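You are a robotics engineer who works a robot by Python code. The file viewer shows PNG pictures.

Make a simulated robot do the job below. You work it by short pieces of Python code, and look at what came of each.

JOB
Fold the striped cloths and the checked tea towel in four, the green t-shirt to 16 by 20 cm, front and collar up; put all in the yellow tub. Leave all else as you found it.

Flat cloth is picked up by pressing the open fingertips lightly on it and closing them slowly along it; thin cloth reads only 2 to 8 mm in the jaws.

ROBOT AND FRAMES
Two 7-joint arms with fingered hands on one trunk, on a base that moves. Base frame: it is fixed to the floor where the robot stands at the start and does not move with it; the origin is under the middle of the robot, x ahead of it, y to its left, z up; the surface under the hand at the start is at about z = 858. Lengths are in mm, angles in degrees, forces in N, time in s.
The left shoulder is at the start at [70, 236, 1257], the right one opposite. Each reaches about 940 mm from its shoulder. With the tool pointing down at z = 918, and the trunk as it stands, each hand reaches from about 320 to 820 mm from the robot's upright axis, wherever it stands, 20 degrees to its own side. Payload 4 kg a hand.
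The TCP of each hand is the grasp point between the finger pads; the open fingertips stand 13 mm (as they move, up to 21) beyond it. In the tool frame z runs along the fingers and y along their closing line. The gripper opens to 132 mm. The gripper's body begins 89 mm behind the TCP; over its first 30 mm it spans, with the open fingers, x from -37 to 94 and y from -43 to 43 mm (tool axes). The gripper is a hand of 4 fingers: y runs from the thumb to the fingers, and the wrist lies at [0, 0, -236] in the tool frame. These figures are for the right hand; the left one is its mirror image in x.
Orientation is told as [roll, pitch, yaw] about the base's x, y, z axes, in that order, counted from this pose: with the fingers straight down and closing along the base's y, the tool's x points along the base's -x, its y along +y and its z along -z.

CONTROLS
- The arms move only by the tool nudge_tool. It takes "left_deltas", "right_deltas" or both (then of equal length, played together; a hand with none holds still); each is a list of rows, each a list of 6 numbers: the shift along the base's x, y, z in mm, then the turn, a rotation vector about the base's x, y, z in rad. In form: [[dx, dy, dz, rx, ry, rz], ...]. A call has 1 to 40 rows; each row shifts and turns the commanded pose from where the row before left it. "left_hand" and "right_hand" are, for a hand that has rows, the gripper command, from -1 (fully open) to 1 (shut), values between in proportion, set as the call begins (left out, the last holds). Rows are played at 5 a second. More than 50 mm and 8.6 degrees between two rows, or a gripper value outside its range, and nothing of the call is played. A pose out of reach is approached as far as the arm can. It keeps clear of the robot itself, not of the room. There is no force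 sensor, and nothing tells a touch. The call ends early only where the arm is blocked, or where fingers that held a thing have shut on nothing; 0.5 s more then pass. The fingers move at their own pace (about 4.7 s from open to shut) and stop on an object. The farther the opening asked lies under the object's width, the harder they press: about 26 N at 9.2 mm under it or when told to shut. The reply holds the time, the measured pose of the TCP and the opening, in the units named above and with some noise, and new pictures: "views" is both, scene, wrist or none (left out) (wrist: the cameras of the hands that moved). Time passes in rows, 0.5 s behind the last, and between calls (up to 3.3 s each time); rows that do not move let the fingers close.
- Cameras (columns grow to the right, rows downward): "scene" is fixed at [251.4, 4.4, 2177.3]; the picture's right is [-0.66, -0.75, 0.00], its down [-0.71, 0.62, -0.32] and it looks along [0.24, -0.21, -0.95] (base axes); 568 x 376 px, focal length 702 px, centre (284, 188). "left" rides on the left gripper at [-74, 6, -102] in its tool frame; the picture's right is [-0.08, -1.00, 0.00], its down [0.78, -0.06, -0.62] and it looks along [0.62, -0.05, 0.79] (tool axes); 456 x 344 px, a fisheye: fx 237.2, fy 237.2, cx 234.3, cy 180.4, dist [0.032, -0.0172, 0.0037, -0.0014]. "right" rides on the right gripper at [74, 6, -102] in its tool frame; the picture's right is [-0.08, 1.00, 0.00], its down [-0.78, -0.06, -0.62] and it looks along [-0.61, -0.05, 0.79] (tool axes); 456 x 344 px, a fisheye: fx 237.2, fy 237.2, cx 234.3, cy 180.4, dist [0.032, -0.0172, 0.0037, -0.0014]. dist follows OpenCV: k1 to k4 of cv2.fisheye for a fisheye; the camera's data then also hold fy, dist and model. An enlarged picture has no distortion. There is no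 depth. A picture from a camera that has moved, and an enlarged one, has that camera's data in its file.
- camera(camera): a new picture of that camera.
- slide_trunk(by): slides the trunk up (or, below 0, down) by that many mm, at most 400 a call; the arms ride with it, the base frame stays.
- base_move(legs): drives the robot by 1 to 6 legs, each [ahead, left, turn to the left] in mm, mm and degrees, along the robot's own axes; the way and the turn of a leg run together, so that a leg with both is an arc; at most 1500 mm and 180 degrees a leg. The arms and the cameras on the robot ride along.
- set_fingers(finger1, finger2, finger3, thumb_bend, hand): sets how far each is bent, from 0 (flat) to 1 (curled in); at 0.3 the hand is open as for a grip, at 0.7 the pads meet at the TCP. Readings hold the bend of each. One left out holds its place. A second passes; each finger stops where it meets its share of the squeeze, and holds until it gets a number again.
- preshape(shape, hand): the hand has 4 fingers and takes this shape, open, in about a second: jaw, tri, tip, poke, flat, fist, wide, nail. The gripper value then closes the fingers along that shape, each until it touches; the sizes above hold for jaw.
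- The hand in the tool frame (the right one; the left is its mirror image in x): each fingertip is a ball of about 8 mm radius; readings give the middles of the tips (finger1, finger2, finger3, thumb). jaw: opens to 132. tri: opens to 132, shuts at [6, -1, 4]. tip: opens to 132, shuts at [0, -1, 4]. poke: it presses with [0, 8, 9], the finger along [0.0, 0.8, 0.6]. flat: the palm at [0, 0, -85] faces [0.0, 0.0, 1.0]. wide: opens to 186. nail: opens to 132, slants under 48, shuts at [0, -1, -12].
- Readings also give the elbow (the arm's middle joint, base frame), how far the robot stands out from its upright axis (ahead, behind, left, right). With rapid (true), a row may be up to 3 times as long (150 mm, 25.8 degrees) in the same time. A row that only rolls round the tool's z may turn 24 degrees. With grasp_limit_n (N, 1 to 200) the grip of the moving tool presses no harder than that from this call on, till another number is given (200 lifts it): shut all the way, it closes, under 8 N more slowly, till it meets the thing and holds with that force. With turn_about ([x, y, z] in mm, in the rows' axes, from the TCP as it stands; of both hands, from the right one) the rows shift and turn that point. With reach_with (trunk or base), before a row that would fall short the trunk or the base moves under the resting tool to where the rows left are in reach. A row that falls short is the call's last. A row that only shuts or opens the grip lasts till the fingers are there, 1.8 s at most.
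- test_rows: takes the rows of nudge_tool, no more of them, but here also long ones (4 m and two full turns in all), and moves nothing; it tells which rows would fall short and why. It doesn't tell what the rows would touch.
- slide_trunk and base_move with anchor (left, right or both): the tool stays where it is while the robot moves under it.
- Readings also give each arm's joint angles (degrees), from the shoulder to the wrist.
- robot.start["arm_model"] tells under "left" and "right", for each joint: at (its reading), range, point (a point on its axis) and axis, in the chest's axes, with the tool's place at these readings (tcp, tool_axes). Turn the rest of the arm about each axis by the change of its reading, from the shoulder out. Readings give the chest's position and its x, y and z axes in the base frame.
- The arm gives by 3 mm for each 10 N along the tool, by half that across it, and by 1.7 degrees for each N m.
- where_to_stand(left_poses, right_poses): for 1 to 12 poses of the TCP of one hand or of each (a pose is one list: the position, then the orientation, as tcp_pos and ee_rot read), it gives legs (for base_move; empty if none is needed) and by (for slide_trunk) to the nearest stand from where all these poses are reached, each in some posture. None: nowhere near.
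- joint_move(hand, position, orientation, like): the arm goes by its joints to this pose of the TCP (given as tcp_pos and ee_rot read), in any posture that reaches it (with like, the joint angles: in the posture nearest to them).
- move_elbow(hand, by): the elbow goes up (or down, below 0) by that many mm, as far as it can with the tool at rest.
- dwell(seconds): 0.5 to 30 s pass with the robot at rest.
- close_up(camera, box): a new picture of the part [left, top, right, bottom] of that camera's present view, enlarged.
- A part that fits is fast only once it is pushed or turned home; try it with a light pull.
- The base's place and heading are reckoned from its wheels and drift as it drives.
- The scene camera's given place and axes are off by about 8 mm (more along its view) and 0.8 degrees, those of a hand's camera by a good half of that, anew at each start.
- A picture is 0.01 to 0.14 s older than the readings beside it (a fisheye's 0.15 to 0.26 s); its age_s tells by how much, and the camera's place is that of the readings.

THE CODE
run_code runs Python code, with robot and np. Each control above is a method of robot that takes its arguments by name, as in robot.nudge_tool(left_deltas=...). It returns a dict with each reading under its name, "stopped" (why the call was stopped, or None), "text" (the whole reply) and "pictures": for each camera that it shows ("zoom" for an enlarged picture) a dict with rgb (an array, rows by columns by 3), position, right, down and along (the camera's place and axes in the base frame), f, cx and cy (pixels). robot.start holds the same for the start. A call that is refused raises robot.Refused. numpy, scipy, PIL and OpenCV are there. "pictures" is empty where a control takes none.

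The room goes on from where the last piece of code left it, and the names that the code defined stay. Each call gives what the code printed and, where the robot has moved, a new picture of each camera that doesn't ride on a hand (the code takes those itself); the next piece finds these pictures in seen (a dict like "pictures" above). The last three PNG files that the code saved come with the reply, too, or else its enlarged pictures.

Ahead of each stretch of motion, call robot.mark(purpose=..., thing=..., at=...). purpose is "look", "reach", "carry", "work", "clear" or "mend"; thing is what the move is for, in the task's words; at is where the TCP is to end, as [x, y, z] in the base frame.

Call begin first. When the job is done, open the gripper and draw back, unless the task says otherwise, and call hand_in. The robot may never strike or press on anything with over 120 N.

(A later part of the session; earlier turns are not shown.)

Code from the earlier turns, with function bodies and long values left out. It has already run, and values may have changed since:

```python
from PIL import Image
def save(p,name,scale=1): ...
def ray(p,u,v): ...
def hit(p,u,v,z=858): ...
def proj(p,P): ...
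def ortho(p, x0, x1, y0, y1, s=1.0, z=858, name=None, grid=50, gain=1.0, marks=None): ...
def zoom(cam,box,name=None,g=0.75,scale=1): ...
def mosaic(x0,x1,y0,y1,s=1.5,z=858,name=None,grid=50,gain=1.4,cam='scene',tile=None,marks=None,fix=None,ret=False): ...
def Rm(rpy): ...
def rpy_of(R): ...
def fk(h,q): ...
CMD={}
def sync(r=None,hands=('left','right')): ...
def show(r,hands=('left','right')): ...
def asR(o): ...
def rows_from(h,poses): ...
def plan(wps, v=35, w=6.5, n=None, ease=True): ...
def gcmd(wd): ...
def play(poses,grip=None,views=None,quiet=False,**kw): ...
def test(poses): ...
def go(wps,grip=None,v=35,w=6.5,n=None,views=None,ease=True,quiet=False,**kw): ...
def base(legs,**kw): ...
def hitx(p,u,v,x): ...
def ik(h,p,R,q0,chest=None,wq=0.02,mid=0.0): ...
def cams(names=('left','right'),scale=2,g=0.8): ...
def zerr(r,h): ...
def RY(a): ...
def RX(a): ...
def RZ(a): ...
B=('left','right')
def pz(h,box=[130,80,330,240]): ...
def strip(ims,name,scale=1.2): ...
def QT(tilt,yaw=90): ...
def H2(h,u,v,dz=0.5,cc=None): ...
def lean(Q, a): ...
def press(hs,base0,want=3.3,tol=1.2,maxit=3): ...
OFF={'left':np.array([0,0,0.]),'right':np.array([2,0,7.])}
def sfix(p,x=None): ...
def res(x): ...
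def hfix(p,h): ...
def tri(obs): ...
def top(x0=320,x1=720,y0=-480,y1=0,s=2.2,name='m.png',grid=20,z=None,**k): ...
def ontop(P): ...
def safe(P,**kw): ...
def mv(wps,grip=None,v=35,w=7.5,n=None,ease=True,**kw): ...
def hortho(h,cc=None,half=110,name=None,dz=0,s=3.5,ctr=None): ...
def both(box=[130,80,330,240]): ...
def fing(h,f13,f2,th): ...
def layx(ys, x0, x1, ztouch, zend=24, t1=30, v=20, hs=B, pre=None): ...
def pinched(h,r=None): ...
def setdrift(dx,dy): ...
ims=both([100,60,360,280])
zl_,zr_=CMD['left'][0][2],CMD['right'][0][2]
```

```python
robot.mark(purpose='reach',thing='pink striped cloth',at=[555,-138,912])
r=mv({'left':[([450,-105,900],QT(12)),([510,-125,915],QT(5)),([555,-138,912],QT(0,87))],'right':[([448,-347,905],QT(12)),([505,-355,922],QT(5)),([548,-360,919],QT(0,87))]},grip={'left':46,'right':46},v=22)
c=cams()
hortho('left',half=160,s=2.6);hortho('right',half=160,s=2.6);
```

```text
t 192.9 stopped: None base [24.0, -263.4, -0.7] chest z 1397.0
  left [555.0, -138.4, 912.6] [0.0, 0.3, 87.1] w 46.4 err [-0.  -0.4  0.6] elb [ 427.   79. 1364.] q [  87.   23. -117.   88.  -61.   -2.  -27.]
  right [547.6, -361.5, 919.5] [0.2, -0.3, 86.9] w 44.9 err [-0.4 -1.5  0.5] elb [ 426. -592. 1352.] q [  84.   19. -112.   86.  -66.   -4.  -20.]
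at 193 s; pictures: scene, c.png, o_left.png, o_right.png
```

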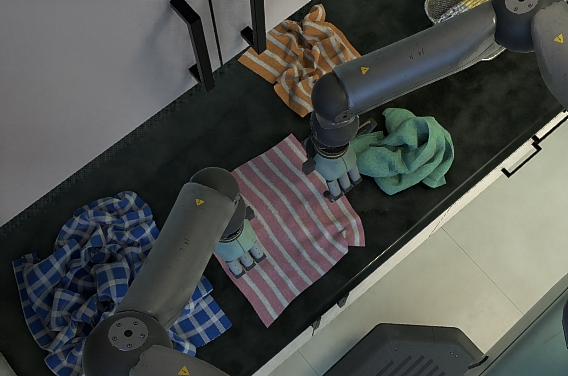

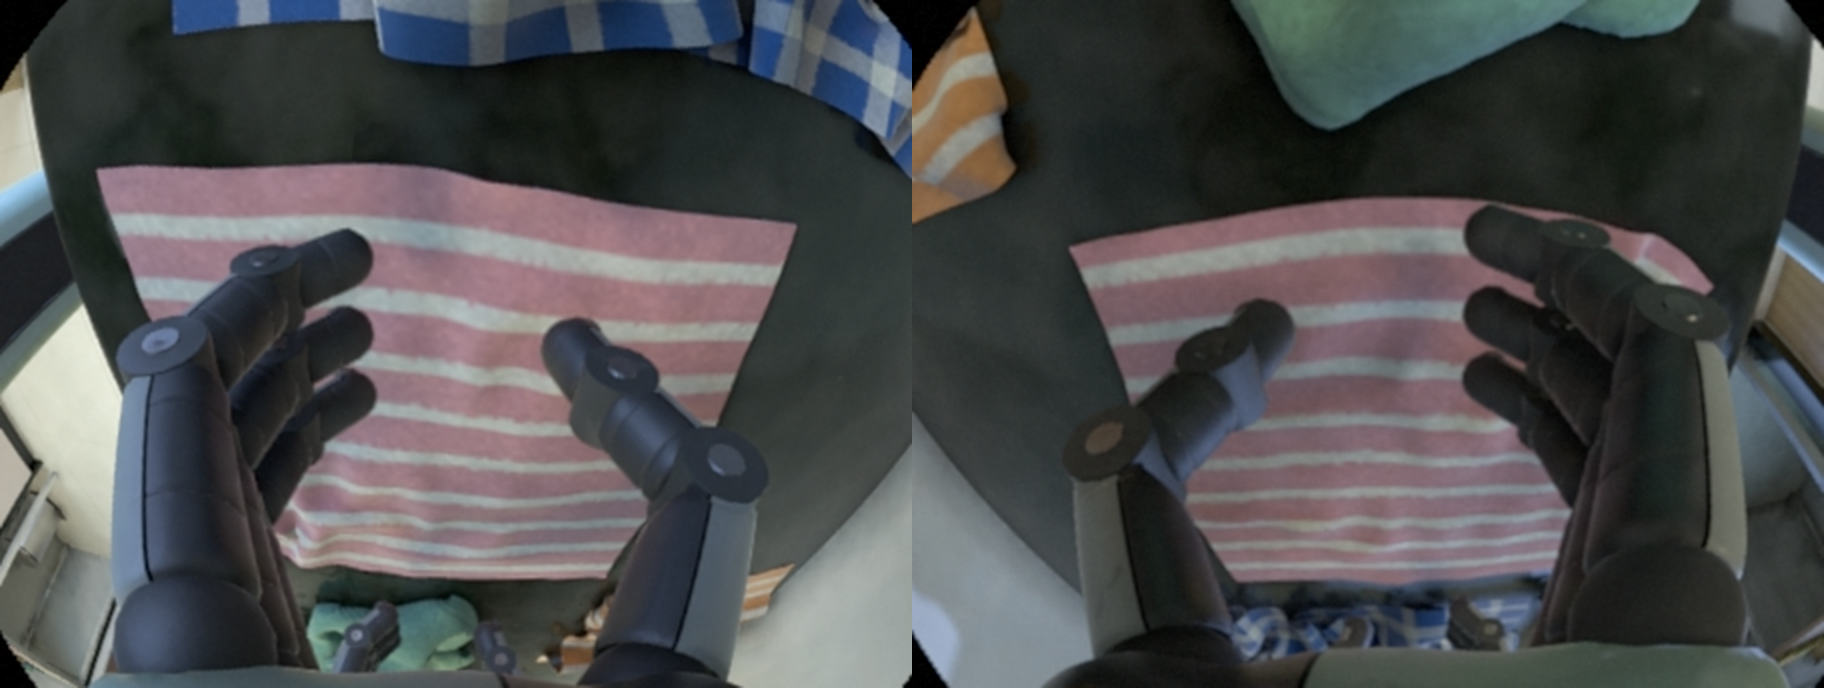

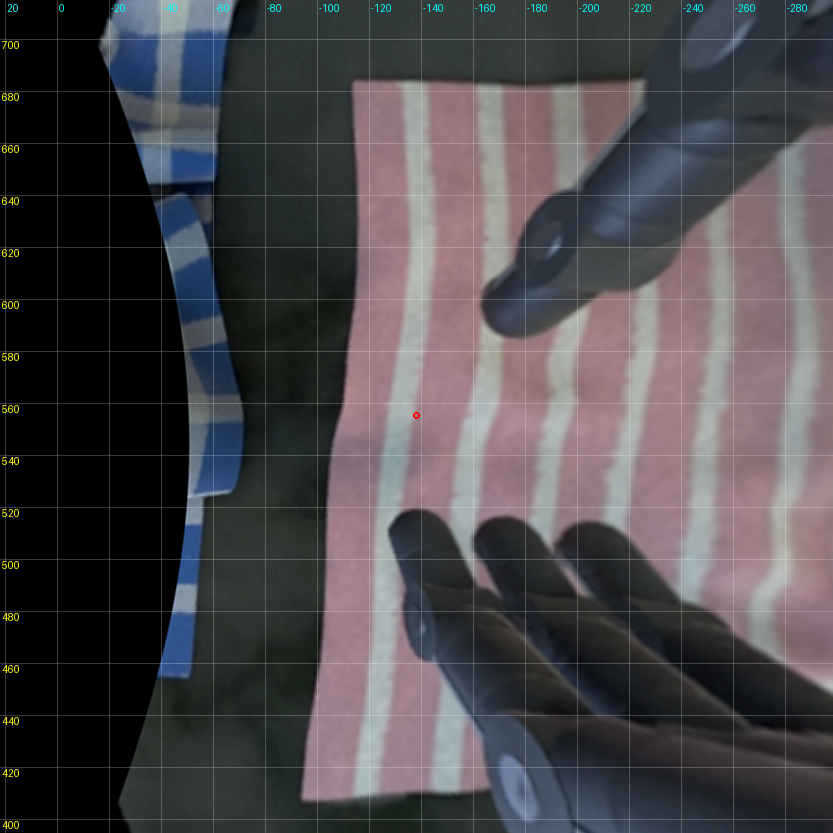

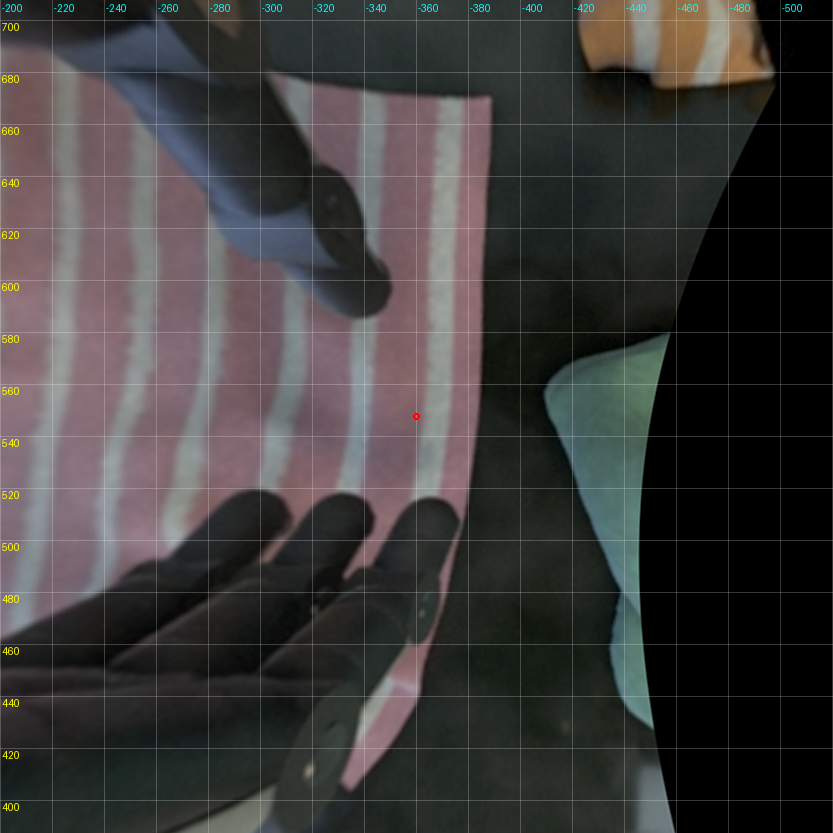

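```python
top(370,520,-400,-220,6,name='m.png')
```

```text
at 193 s; pictures: m.png
```

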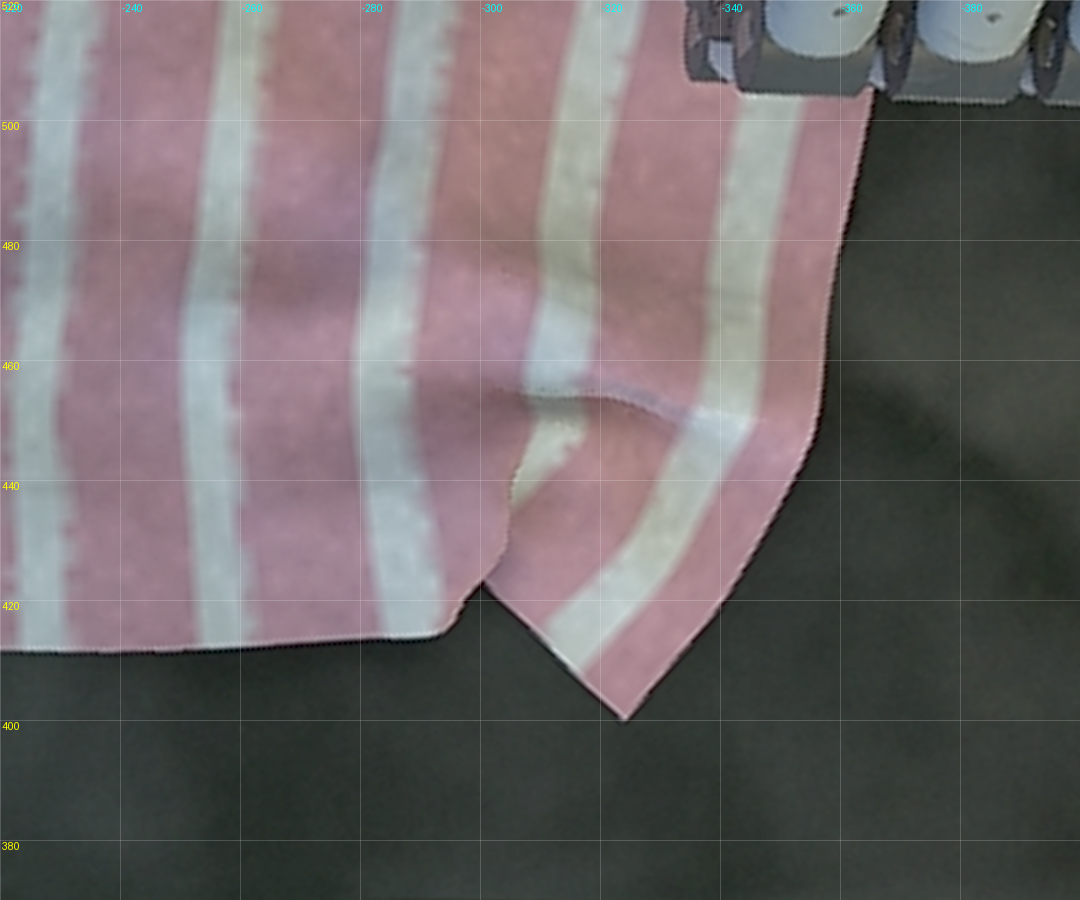

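```python
robot.mark(purpose='work',thing='pink striped cloth',at=[368,-385,876])
QL=lean(Rm([0,0,87]),1.6); QR=lean(Rm([0,0,90]),6)
r=mv({'left':[([547,-136,900],QL),([546,-134,885],QL),([546,-134,869.5],QL)],'right':[([430,-345,912],QR),([389,-341,895],QR),([388,-341,876],QR)]},v=24)
press(B,{'left':0.5,'right':0.3},want=2.8,tol=1.4,maxit=2)
z_=CMD['right'][0][2]
r=mv({'right':[([372,-390,z_],QR),([380,-394,z_+25],QR),([470,-370,915],QT(0,87)),([533,-360,912],QT(0,87))]},v=20)
c=cams()
hortho('left',half=160,s=2.6);hortho('right',half=160,s=2.6);
```

```text
t 195.3 stopped: None base [24.0, -263.4, -0.7] chest z 1396.8
  left [546.4, -134.3, 872.3] [1.3, -0.3, 87.2] w 46.4 err [ 0.4 -0.3  2.8] elb [ 427.   68. 1337.] q [  82.   21. -118.   83.  -59.   -3.  -30.]
  right [388.1, -342.5, 879.2] [5.6, 0.0, 90.0] w 45.4 err [ 0.1 -1.5  3.2] elb [ 415. -599. 1309.] q [  77.   21. -114.  106.  -66.  -14.   -6.]
t 198.6 stopped: None base [24.0, -263.4, -0.7] chest z 1396.6
  right [532.3, -362.1, 912.2] [0.3, -0.1, 87.3] w 45.8 err [-0.7 -2.1  0.2] elb [ 423. -596. 1344.] q [  83.   20. -111.   89.  -66.   -6.  -19.]
at 199 s; pictures: scene, c.png, o_left.png, o_right.png
```

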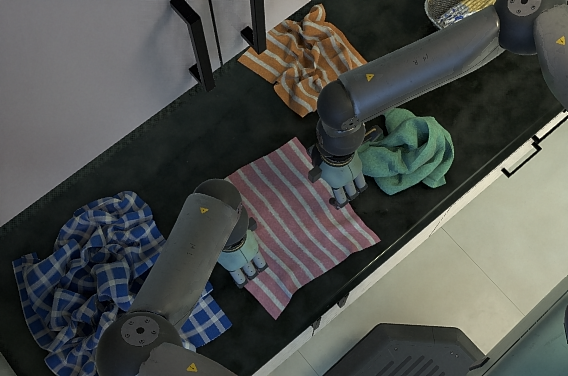

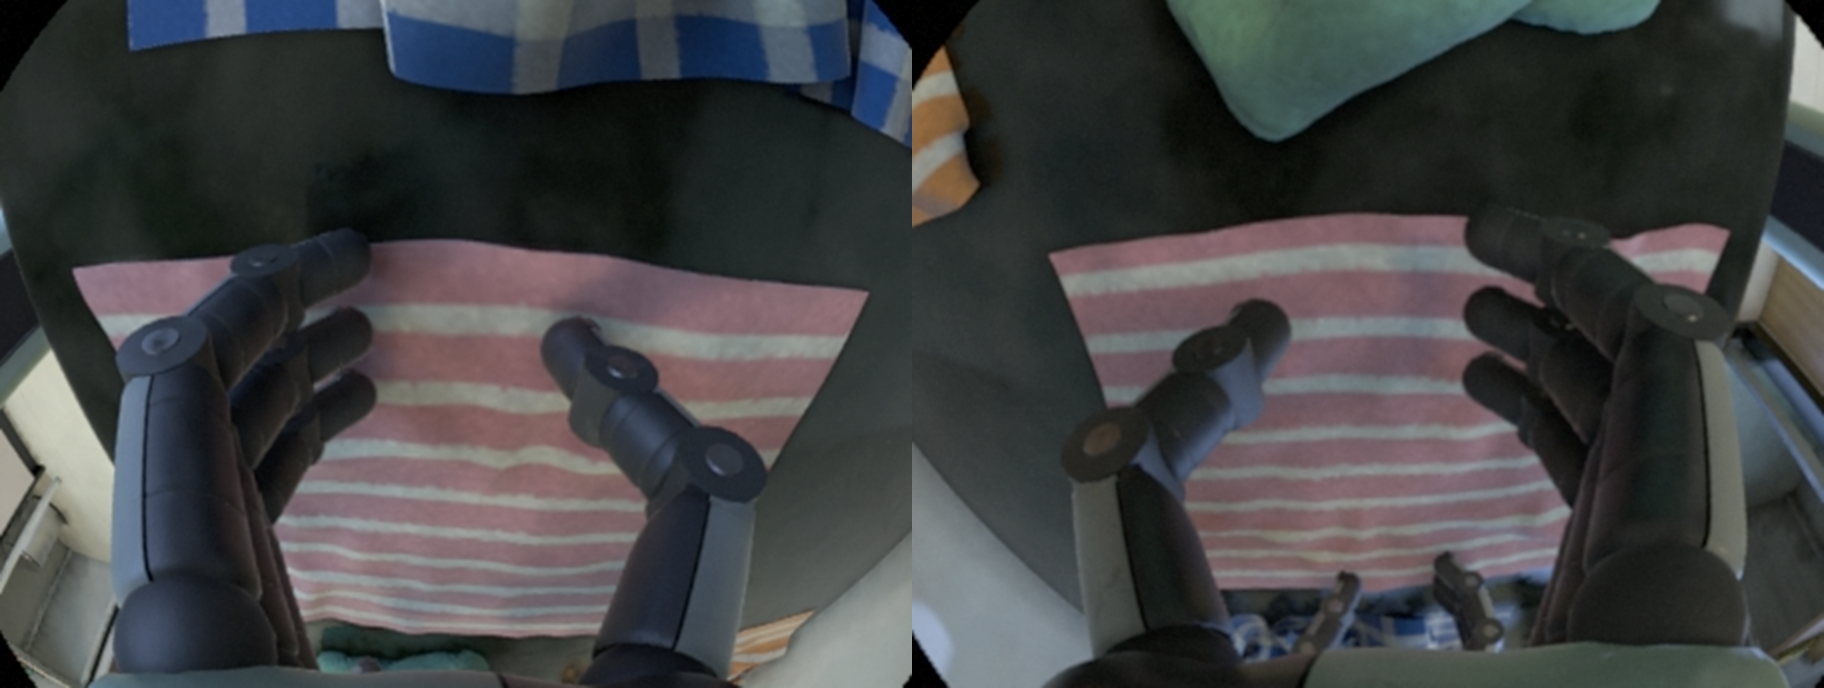

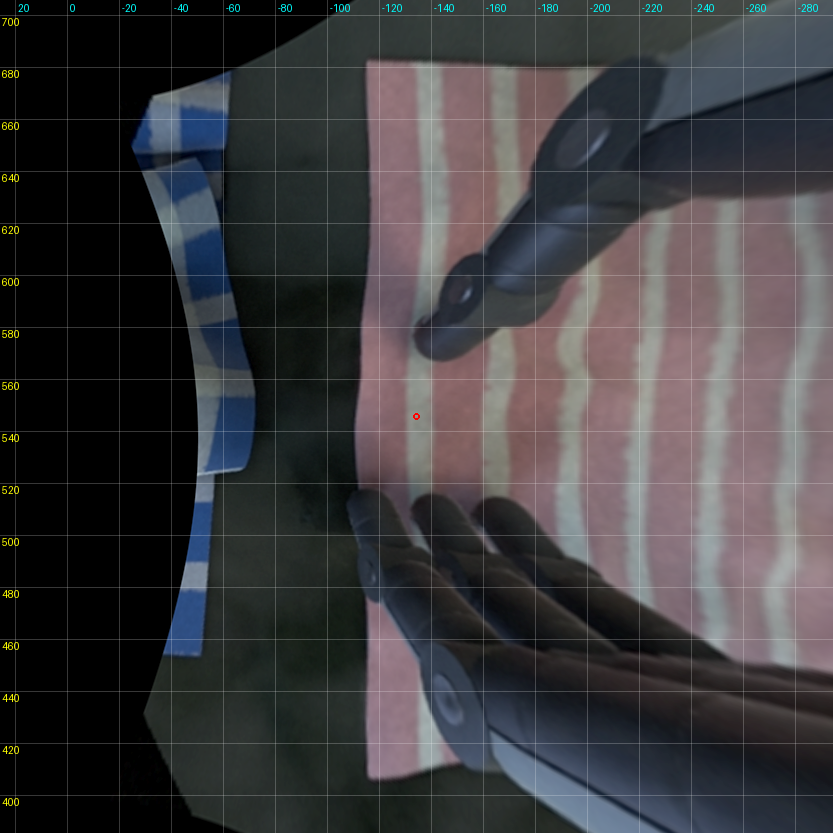

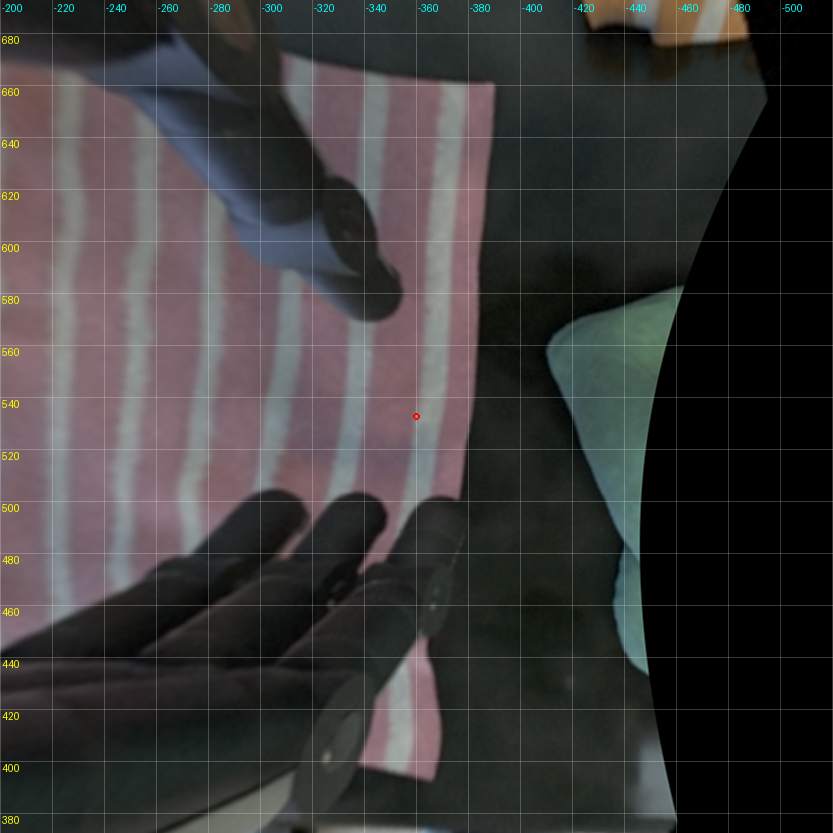

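```python
def close(h,f13=0.69):
    r=fing(h,f13,0.73,0.74)
    if pinched(h)>21:
        go({h:[(CMD[h][0]+[0,0,2.5],None)]},n=1,quiet=True); r=fing(h,f13,0.73,0.74)
    return r
QR=lean(Rm([0,0,85]),1.6)
r=mv({'right':[([526,-350,875],QR)]},v=12)
press(['right'],{'right':0.2},want=2.6,tol=1.3,maxit=2)
robot.mark(purpose='work',thing='pink striped cloth',at=[570,-134,1015])
close('left'); close('right')
ims=both()
zl=zoom('left',[150,250,280,344]); zr=zoom('right',[170,250,300,344])
strip(ims+[Image.fromarray(zl['rgb']),Image.fromarray(zr['rgb'])],'s.png',1.0)
```

```text
t 200.1 stopped: None base [24.0, -263.4, -0.7] chest z 1396.6
  right [526.4, -352.3, 877.7] [1.1, -0.2, 84.7] w 46.0 err [ 0.4 -2.3  2.7] elb [ 422. -582. 1320.] q [  79.   18. -112.   84.  -64.   -7.  -19.]
left 201.2 None [[-23.2, 9.7, 5.9], [0.1, 10.3, 5.5], [23.3, 10.9, 5.4], [-0.1, -6.3, 1.3]] [0.69, 0.68, 0.69, 0.71] zerr 2.6
right 202.6 None [[23.2, 22.8, 8.1], [-0.3, 10.5, 5.5], [-23.0, 9.8, 5.0], [-0.5, -7.3, 1.0]] [0.6, 0.69, 0.69, 0.7] zerr 4.4
at 203 s; pictures: scene, s.png
```

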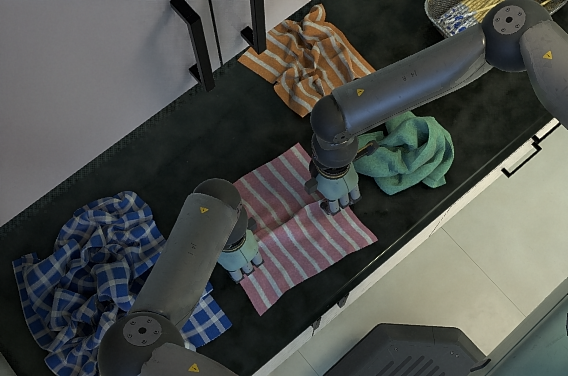

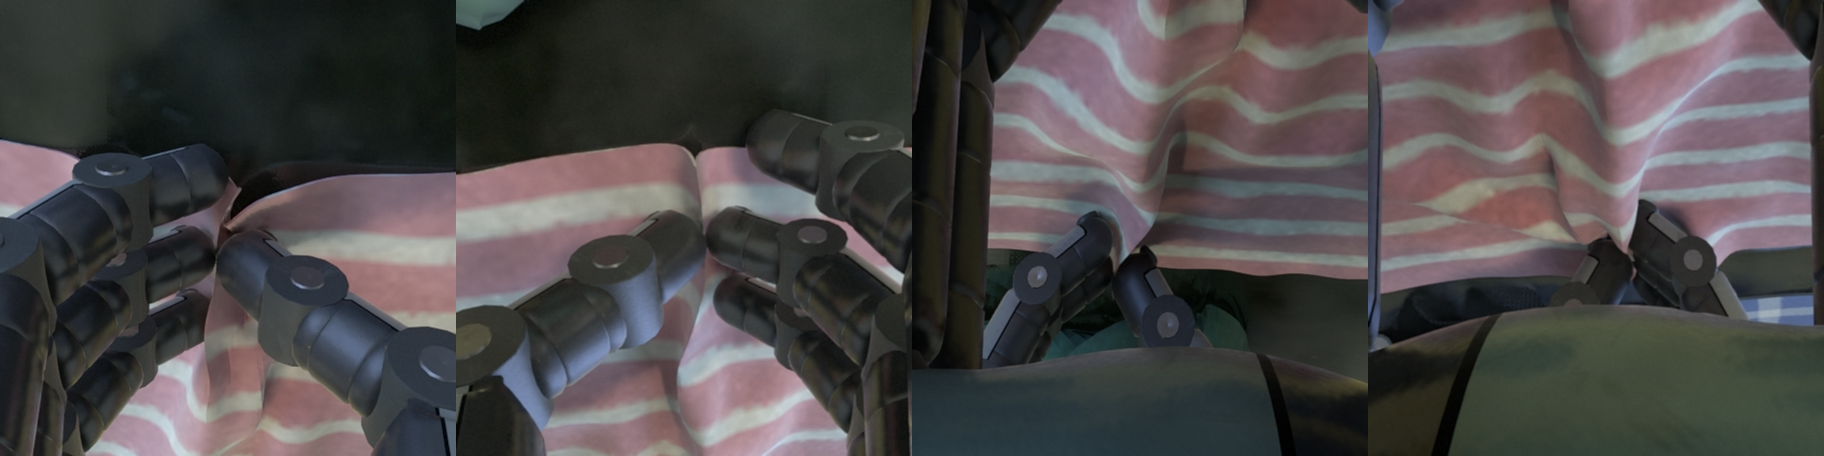

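```python
r=mv({'left':[([546,-134,915],QT(0,87))],'right':[([528,-350,921],QT(0,87))]},v=14)
ims=both()
zl=zoom('left',[150,250,280,344]); zr=zoom('right',[170,250,300,344])
strip(ims+[Image.fromarray(zl['rgb']),Image.fromarray(zr['rgb'])],'s.png',1.0)
c=cams()
```

```text
t 203.9 stopped: None base [24.0, -263.4, -0.7] chest z 1396.3
  left [545.6, -134.9, 915.7] [0.0, 0.1, 87.1] w 13.0 err [-0.4 -0.9  0.7] elb [ 426.   85. 1367.] q [  87.   24. -117.   91.  -62.   -3.  -26.]
  right [527.7, -351.6, 921.4] [-0.1, 0.1, 87.2] w 17.2 err [-0.3 -1.6  0.4] elb [ 426. -591. 1350.] q [  84.   19. -111.   91.  -67.   -6.  -16.]
at 204 s; pictures: scene, s.png, c.png
```

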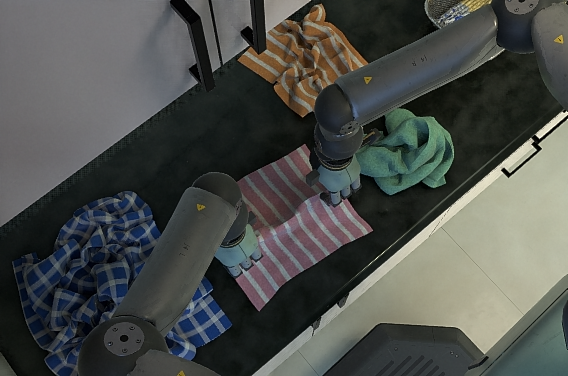

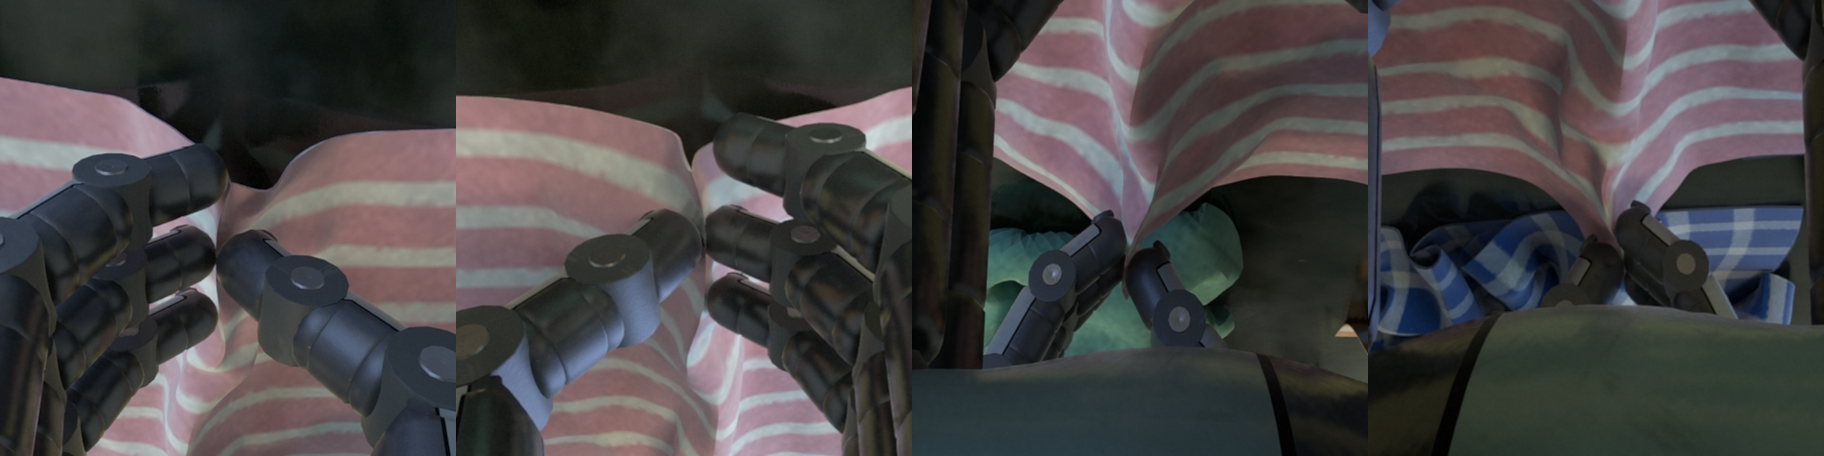

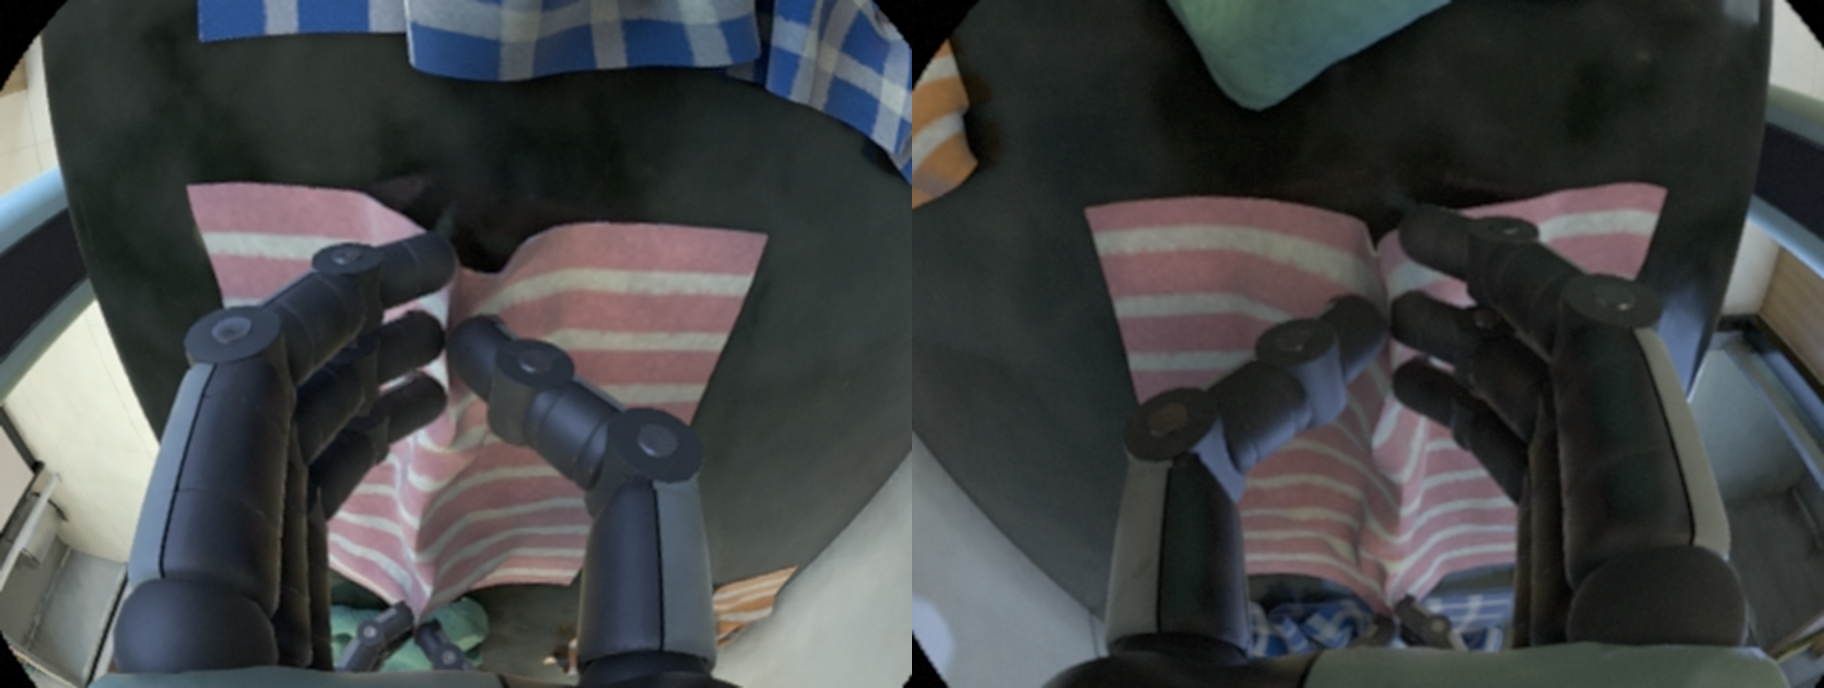

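```python
for h,uv in (('left',(188,186)),('left',(767,235)),('right',(1667,188)),('right',(1086,208))):
    q=H2(h,*uv); print(h,q,np.round(q-CMD[h][0]))
robot.mark(purpose='work',thing='pink striped cloth',at=[462,-131,883])
W=layx({'left':-115,'right':-338},590,460,991,pre=[(565,985,0),(600,1020,0)])
r=mv(W,v=24)
robot.mark(purpose='clear',thing='pink striped cloth',at=[425,-110,935])
r=mv({h:[(CMD[h][0]+[-4,0,1],None)] for h in B},grip={'left':34,'right':34},n=3)
r=mv({'left':[(CMD['left'][0]+[-22,0,2],QT(20)),([425,-100,945],QT(5)),([425,-10,1010],QT(0))],'right':[(CMD['right'][0]+[-22,0,2],QT(20)),([430,-352,950],QT(5,100)),([480,-310,950],QT(0,145))]},v=24,w=8)
c=cams(); top(340,660,-440,-40,3)
```

```text
left [ 440.3 -104.   859. ] [-106.   30.  -56.]
left [ 664.1 -117.2  859. ] [118.  17. -56.]
right [ 416.9 -370.4  866. ] [-111.  -20.  -55.]
right [ 636.5 -391.   866. ] [108. -41. -55.]
t 208.1 stopped: None base [24.0, -263.4, -0.7] chest z 1396.2
  left [457.4, -131.6, 883.6] [-30.0, 0.0, 90.0] w 13.0 err [-0.6 -0.6  1.1] elb [ 404.  113. 1310.] q [  77.   29. -126.  119.  -52.  -59.   -8.]
  right [459.4, -355.7, 889.9] [-30.0, -0.2, 90.3] w 17.2 err [-0.6 -1.7  0.4] elb [ 418. -590. 1312.] q [  78.   19. -125.  116.  -60.  -56.    3.]
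t 209.1 stopped: None base [24.0, -263.4, -0.7] chest z 1396.2
  left [454.1, -131.9, 883.8] [-30.0, 0.0, 90.1] w 32.1 err [ 0.1 -0.9  0.3] elb [ 403.  112. 1308.] q [  77.   29. -126.  119.  -52.  -60.   -7.]
  right [455.6, -356.0, 890.1] [-30.0, -0.2, 90.3] w 33.6 err [-0.4 -2.  -0.4] elb [ 418. -590. 1310.] q [  78.   19. -125.  116.  -61.  -57.    4.]
t 212.6 stopped: None base [24.0, -263.4, -0.7] chest z 1394.7
  left [424.8, -10.3, 1010.1] [0.0, 0.1, 90.1] w 32.3 err [-0.2 -0.3  0.1] elb [ 322.  237. 1414.] q [  98.   55. -115.  127.  -72.   -7.  -19.]
  right [479.1, -312.4, 948.8] [0.1, -0.1, 145.0] w 33.8 err [-0.9 -2.4 -1.2] elb [ 435. -562. 1392.] q [  92.   14. -117.  101.  -64.   -3.  -60.]
at 213 s; pictures: scene, c.png, m.png
```

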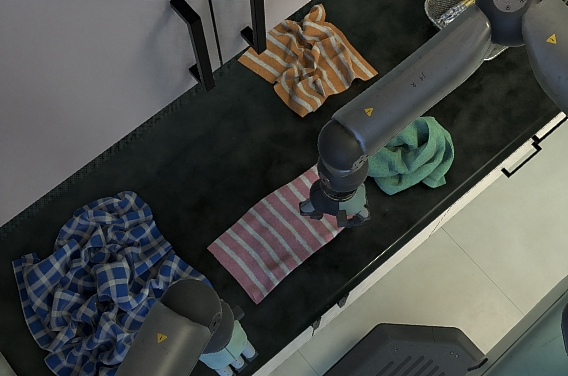

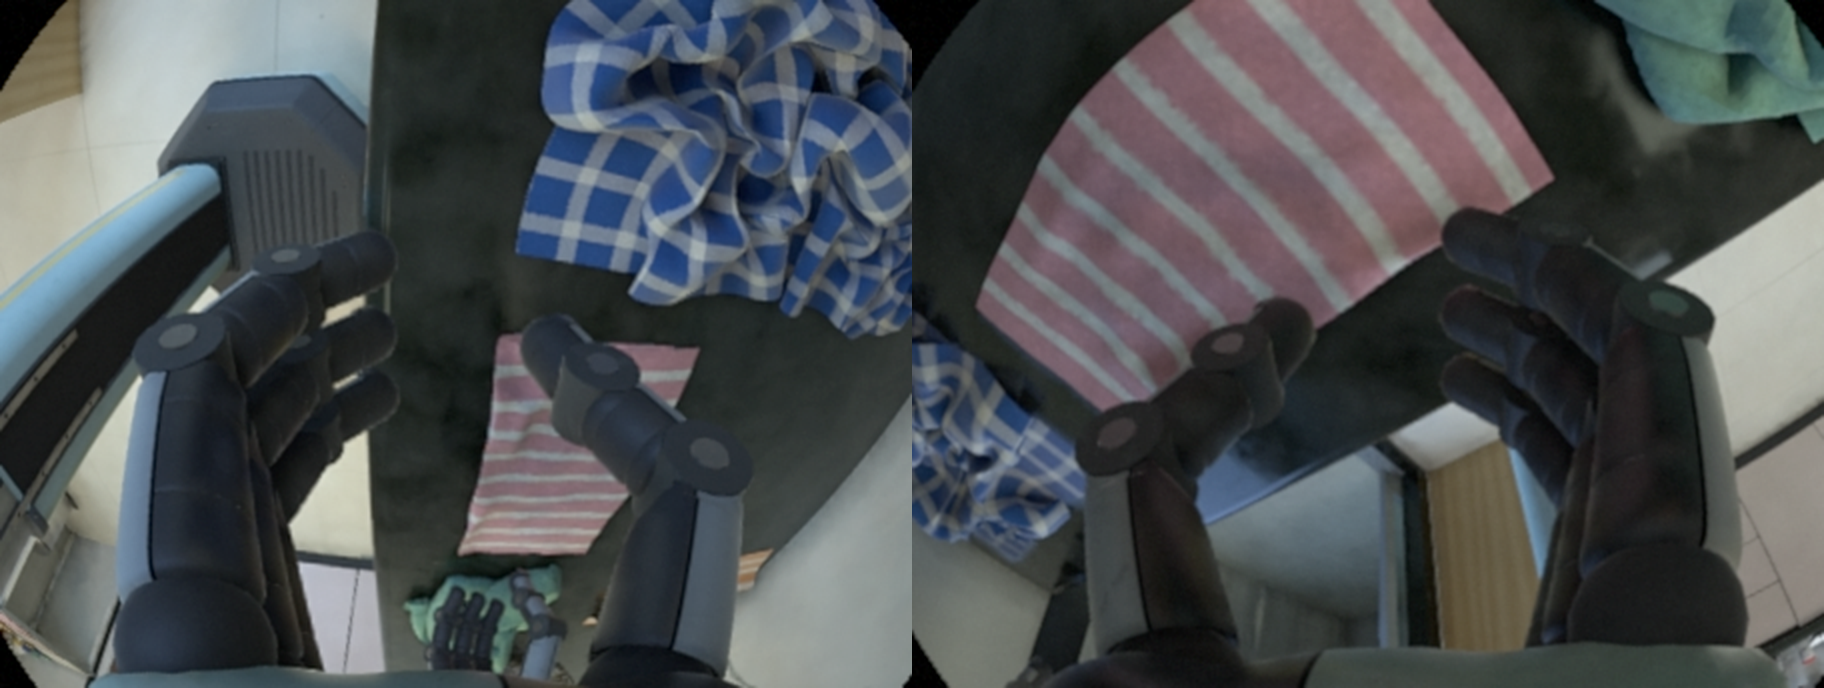

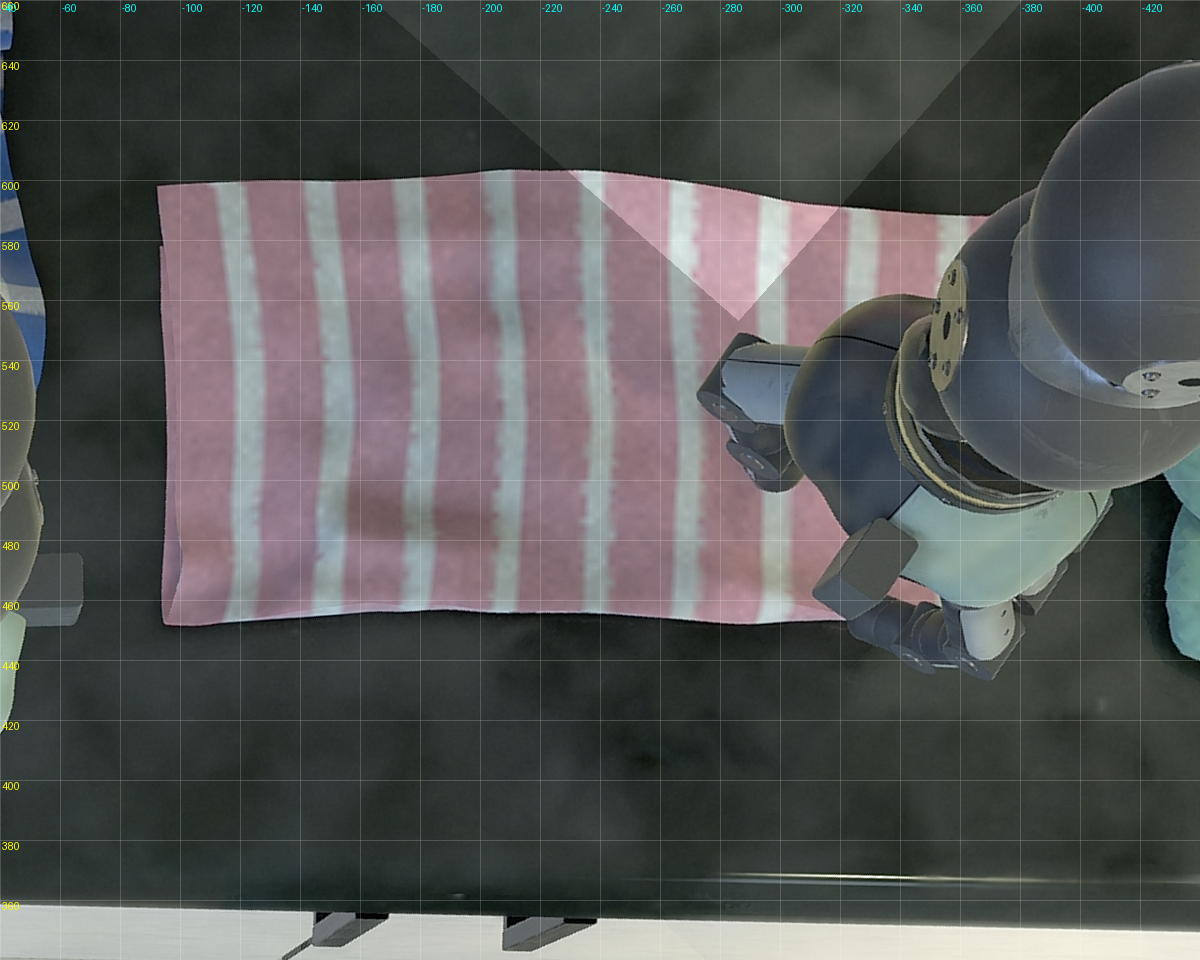

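```python
Q=lean(Rm([0,0,180]),1.3)
robot.mark(purpose='reach',thing='pink striped cloth',at=[527,-248,875])
r=mv({'right':[([527,-248,908],Q)]},grip={'right':70},v=20,w=7)
c=cams(('right',)); hortho('right',half=160,s=2.6);
```

```text
t 215.1 stopped: None base [24.0, -263.4, -0.7] chest z 1394.7
  right [527.4, -250.2, 908.2] [1.3, -0.2, -180.0] w 69.5 err [ 0.4 -2.2  0.2] elb [ 439. -468. 1376.] q [  90.   -2. -124.   80.  -58.    5.  -98.]
at 215 s; pictures: scene, c.png, o_right.png
```

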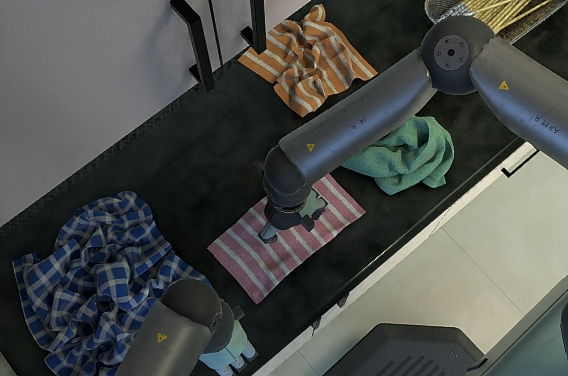

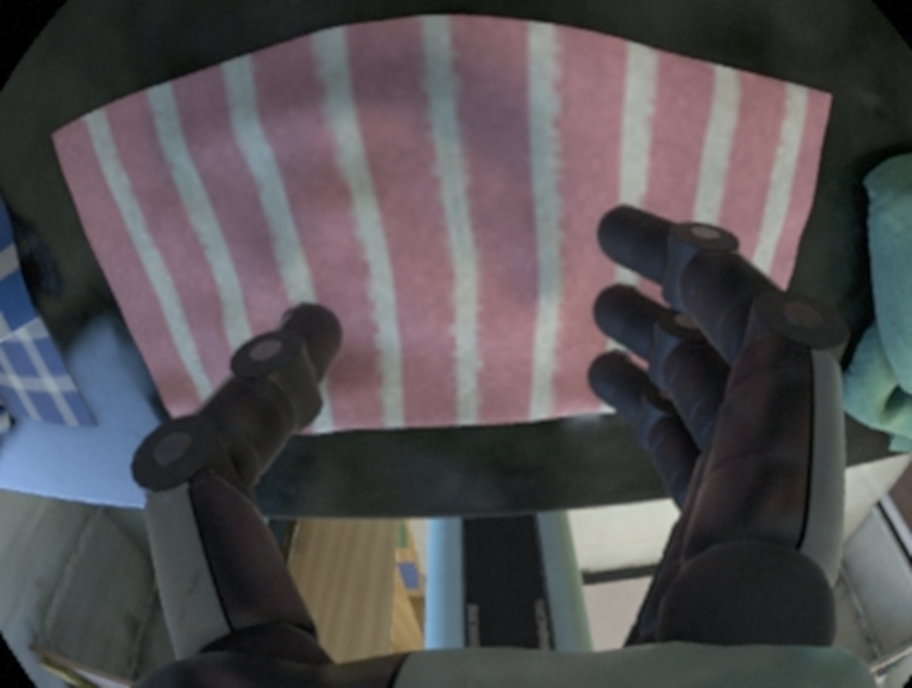

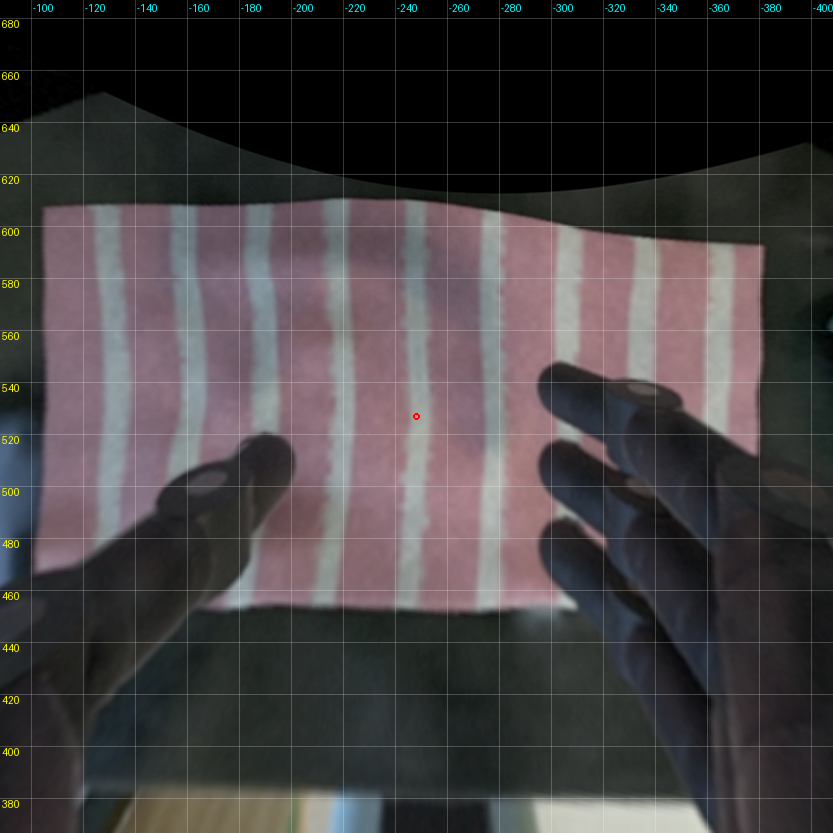

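```python
r=mv({'right':[([531,-240,875],Q)]},v=10)
press(['right'],{'right':0.0},want=2.6,tol=1.2,maxit=2)
box=[90,0,380,240]
robot.mark(purpose='work',thing='pink striped cloth',at=[531,-240,875])
fing('right',0.61,0.61,0.61); ims=[pz('right',box)]
close('right',0.68); ims.append(pz('right',box))
robot.mark(purpose='carry',thing='pink striped cloth',at=[515,-400,1105])
r=mv({'right':[([531,-240,930],Rm([0,0,180])),([528,-255,1020],Rm([0,0,172])),([520,-340,1100],Rm([0,0,130]))]},v=25)
ims.append(pz('right',box)); strip(ims,'s.png',1.3)
zs=zoom('scene',[230,110,440,290],'z3.png',scale=2)
```

```text
t 216.5 stopped: None base [24.0, -263.4, -0.7] chest z 1394.9
  right [530.5, -241.4, 877.9] [0.9, -0.2, -179.9] w 68.9 err [-0.5 -1.4  2.9] elb [ 435. -454. 1352.] q [  86.   -4. -126.   74.  -55.    5. -100.]
right 217.5 None [[23.1, 23.5, 4.4], [0.8, 23.0, 4.2], [-23.0, 23.5, 4.1], [0.2, -25.7, 3.5]] [0.61, 0.61, 0.61, 0.6] zerr 3.1
right 218.3 None [[23.1, 9.9, 5.6], [0.2, 11.0, 4.8], [-23.8, 10.5, 4.5], [0.5, -8.6, 1.8]] [0.68, 0.69, 0.68, 0.7] zerr 2.4
t 221.4 stopped: None base [24.0, -263.4, -0.7] chest z 1396.2
  right [520.7, -342.0, 1099.8] [0.2, 0.0, 130.0] w 14.9 err [ 0.7 -2.  -0.2] elb [ 413. -597. 1492.] q [ 108.   20. -111.  104.  -72.   13.  -48.]
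at 223 s; pictures: scene, s.png, z3.png
```

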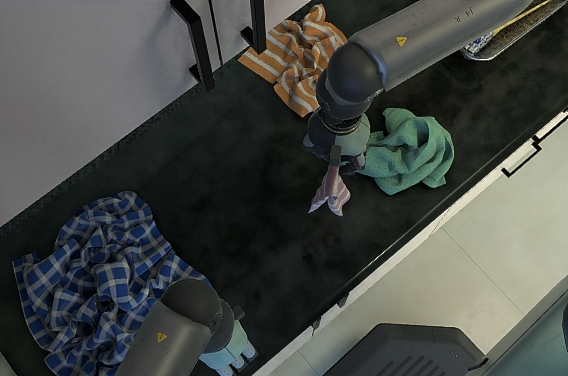

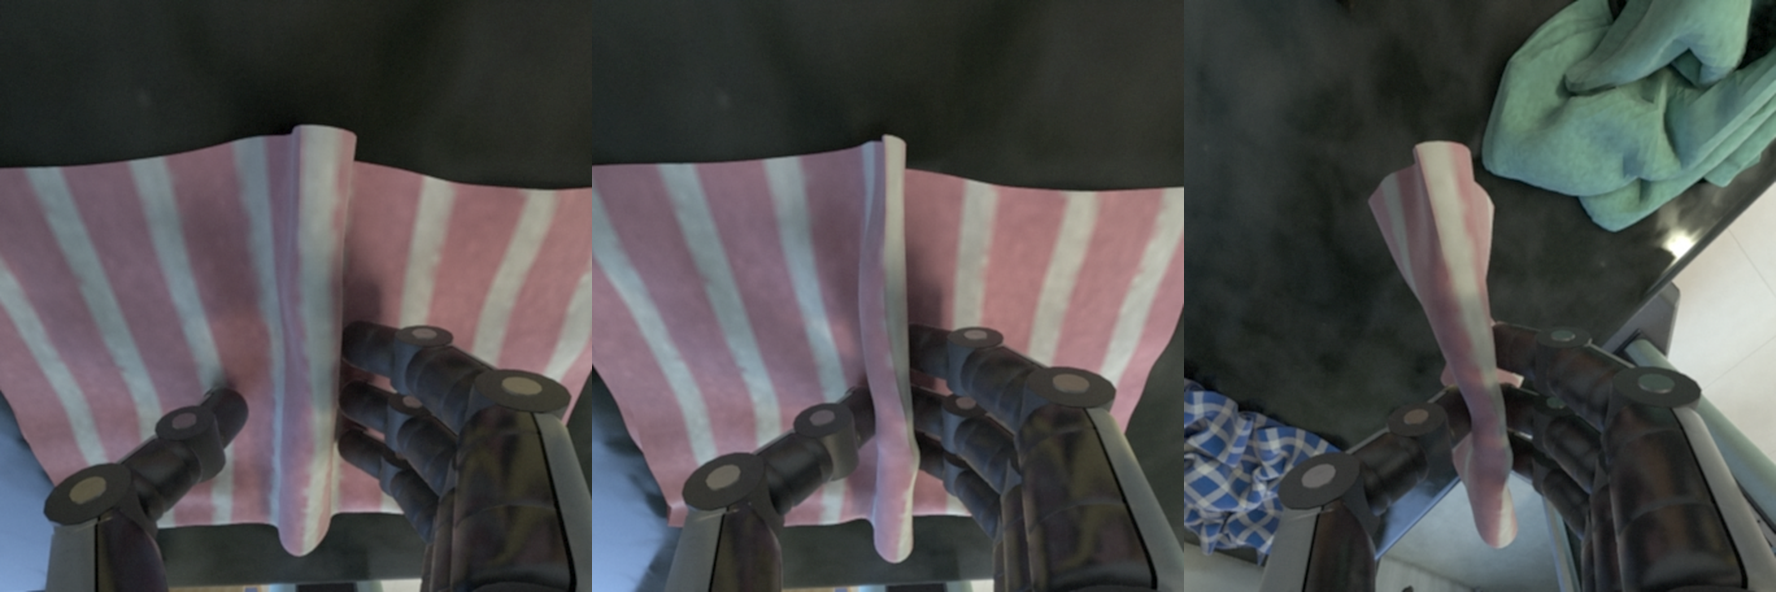

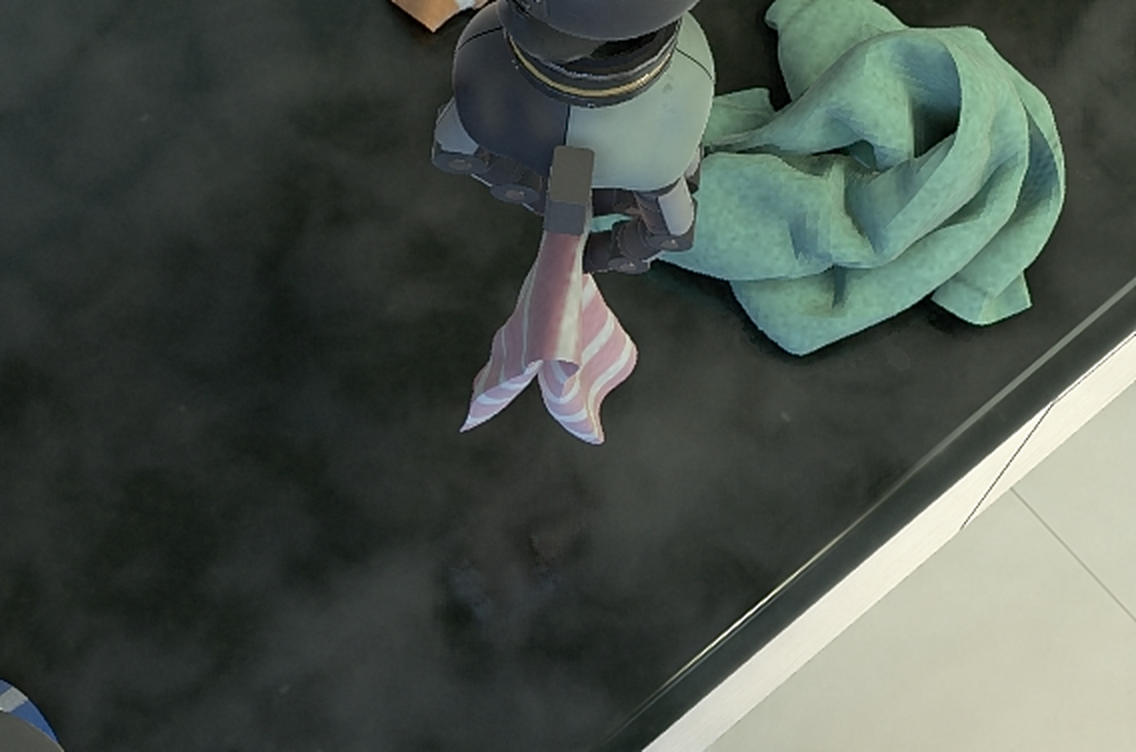

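```python
robot.mark(purpose='carry',thing='pink striped cloth',at=[530,-1510,1105])
r=base([[-10,-990,0.5]])
r=mv({'right':[([530,-1515,1105],Rm([0,0,90]))]},v=35)
c=cams()
ortho(c['right'],250,800,-1750,-1100,1.6,z=940+7,name='o1.png',grid=50,gain=1.2)
ortho(c['left'],250,800,-1750,-1100,1.6,z=940,name='o2.png',grid=50,gain=1.2);
```

```text
t 227.8 stopped: None base [11.2, -1247.4, -0.4] chest z 1396.3
  left [410.0, -997.1, 1010.7] [0.0, -0.1, 90.2] w 32.3 err [0. 0. 0.] elb [ 307. -748. 1415.] q [  98.   55. -115.  127.  -72.   -8.  -19.]
  right [505.1, -1329.0, 1099.4] [-0.2, -0.1, 130.2] w 14.9 err [0. 0. 0.] elb [  398. -1584.  1492.] q [ 108.   21. -111.  105.  -72.   13.  -48.]
t 230.0 stopped: None base [6.4, -1250.8, -0.2] chest z 1395.9
  right [527.9, -1511.3, 1102.1] [0.7, 0.4, 90.1] w 14.7 err [-2.1  3.7 -2.9] elb [  330. -1708.  1487.] q [ 113.   44. -119.  105.  -74.   13.  -32.]
at 231 s; pictures: scene, c.png, o1.png, o2.png
```

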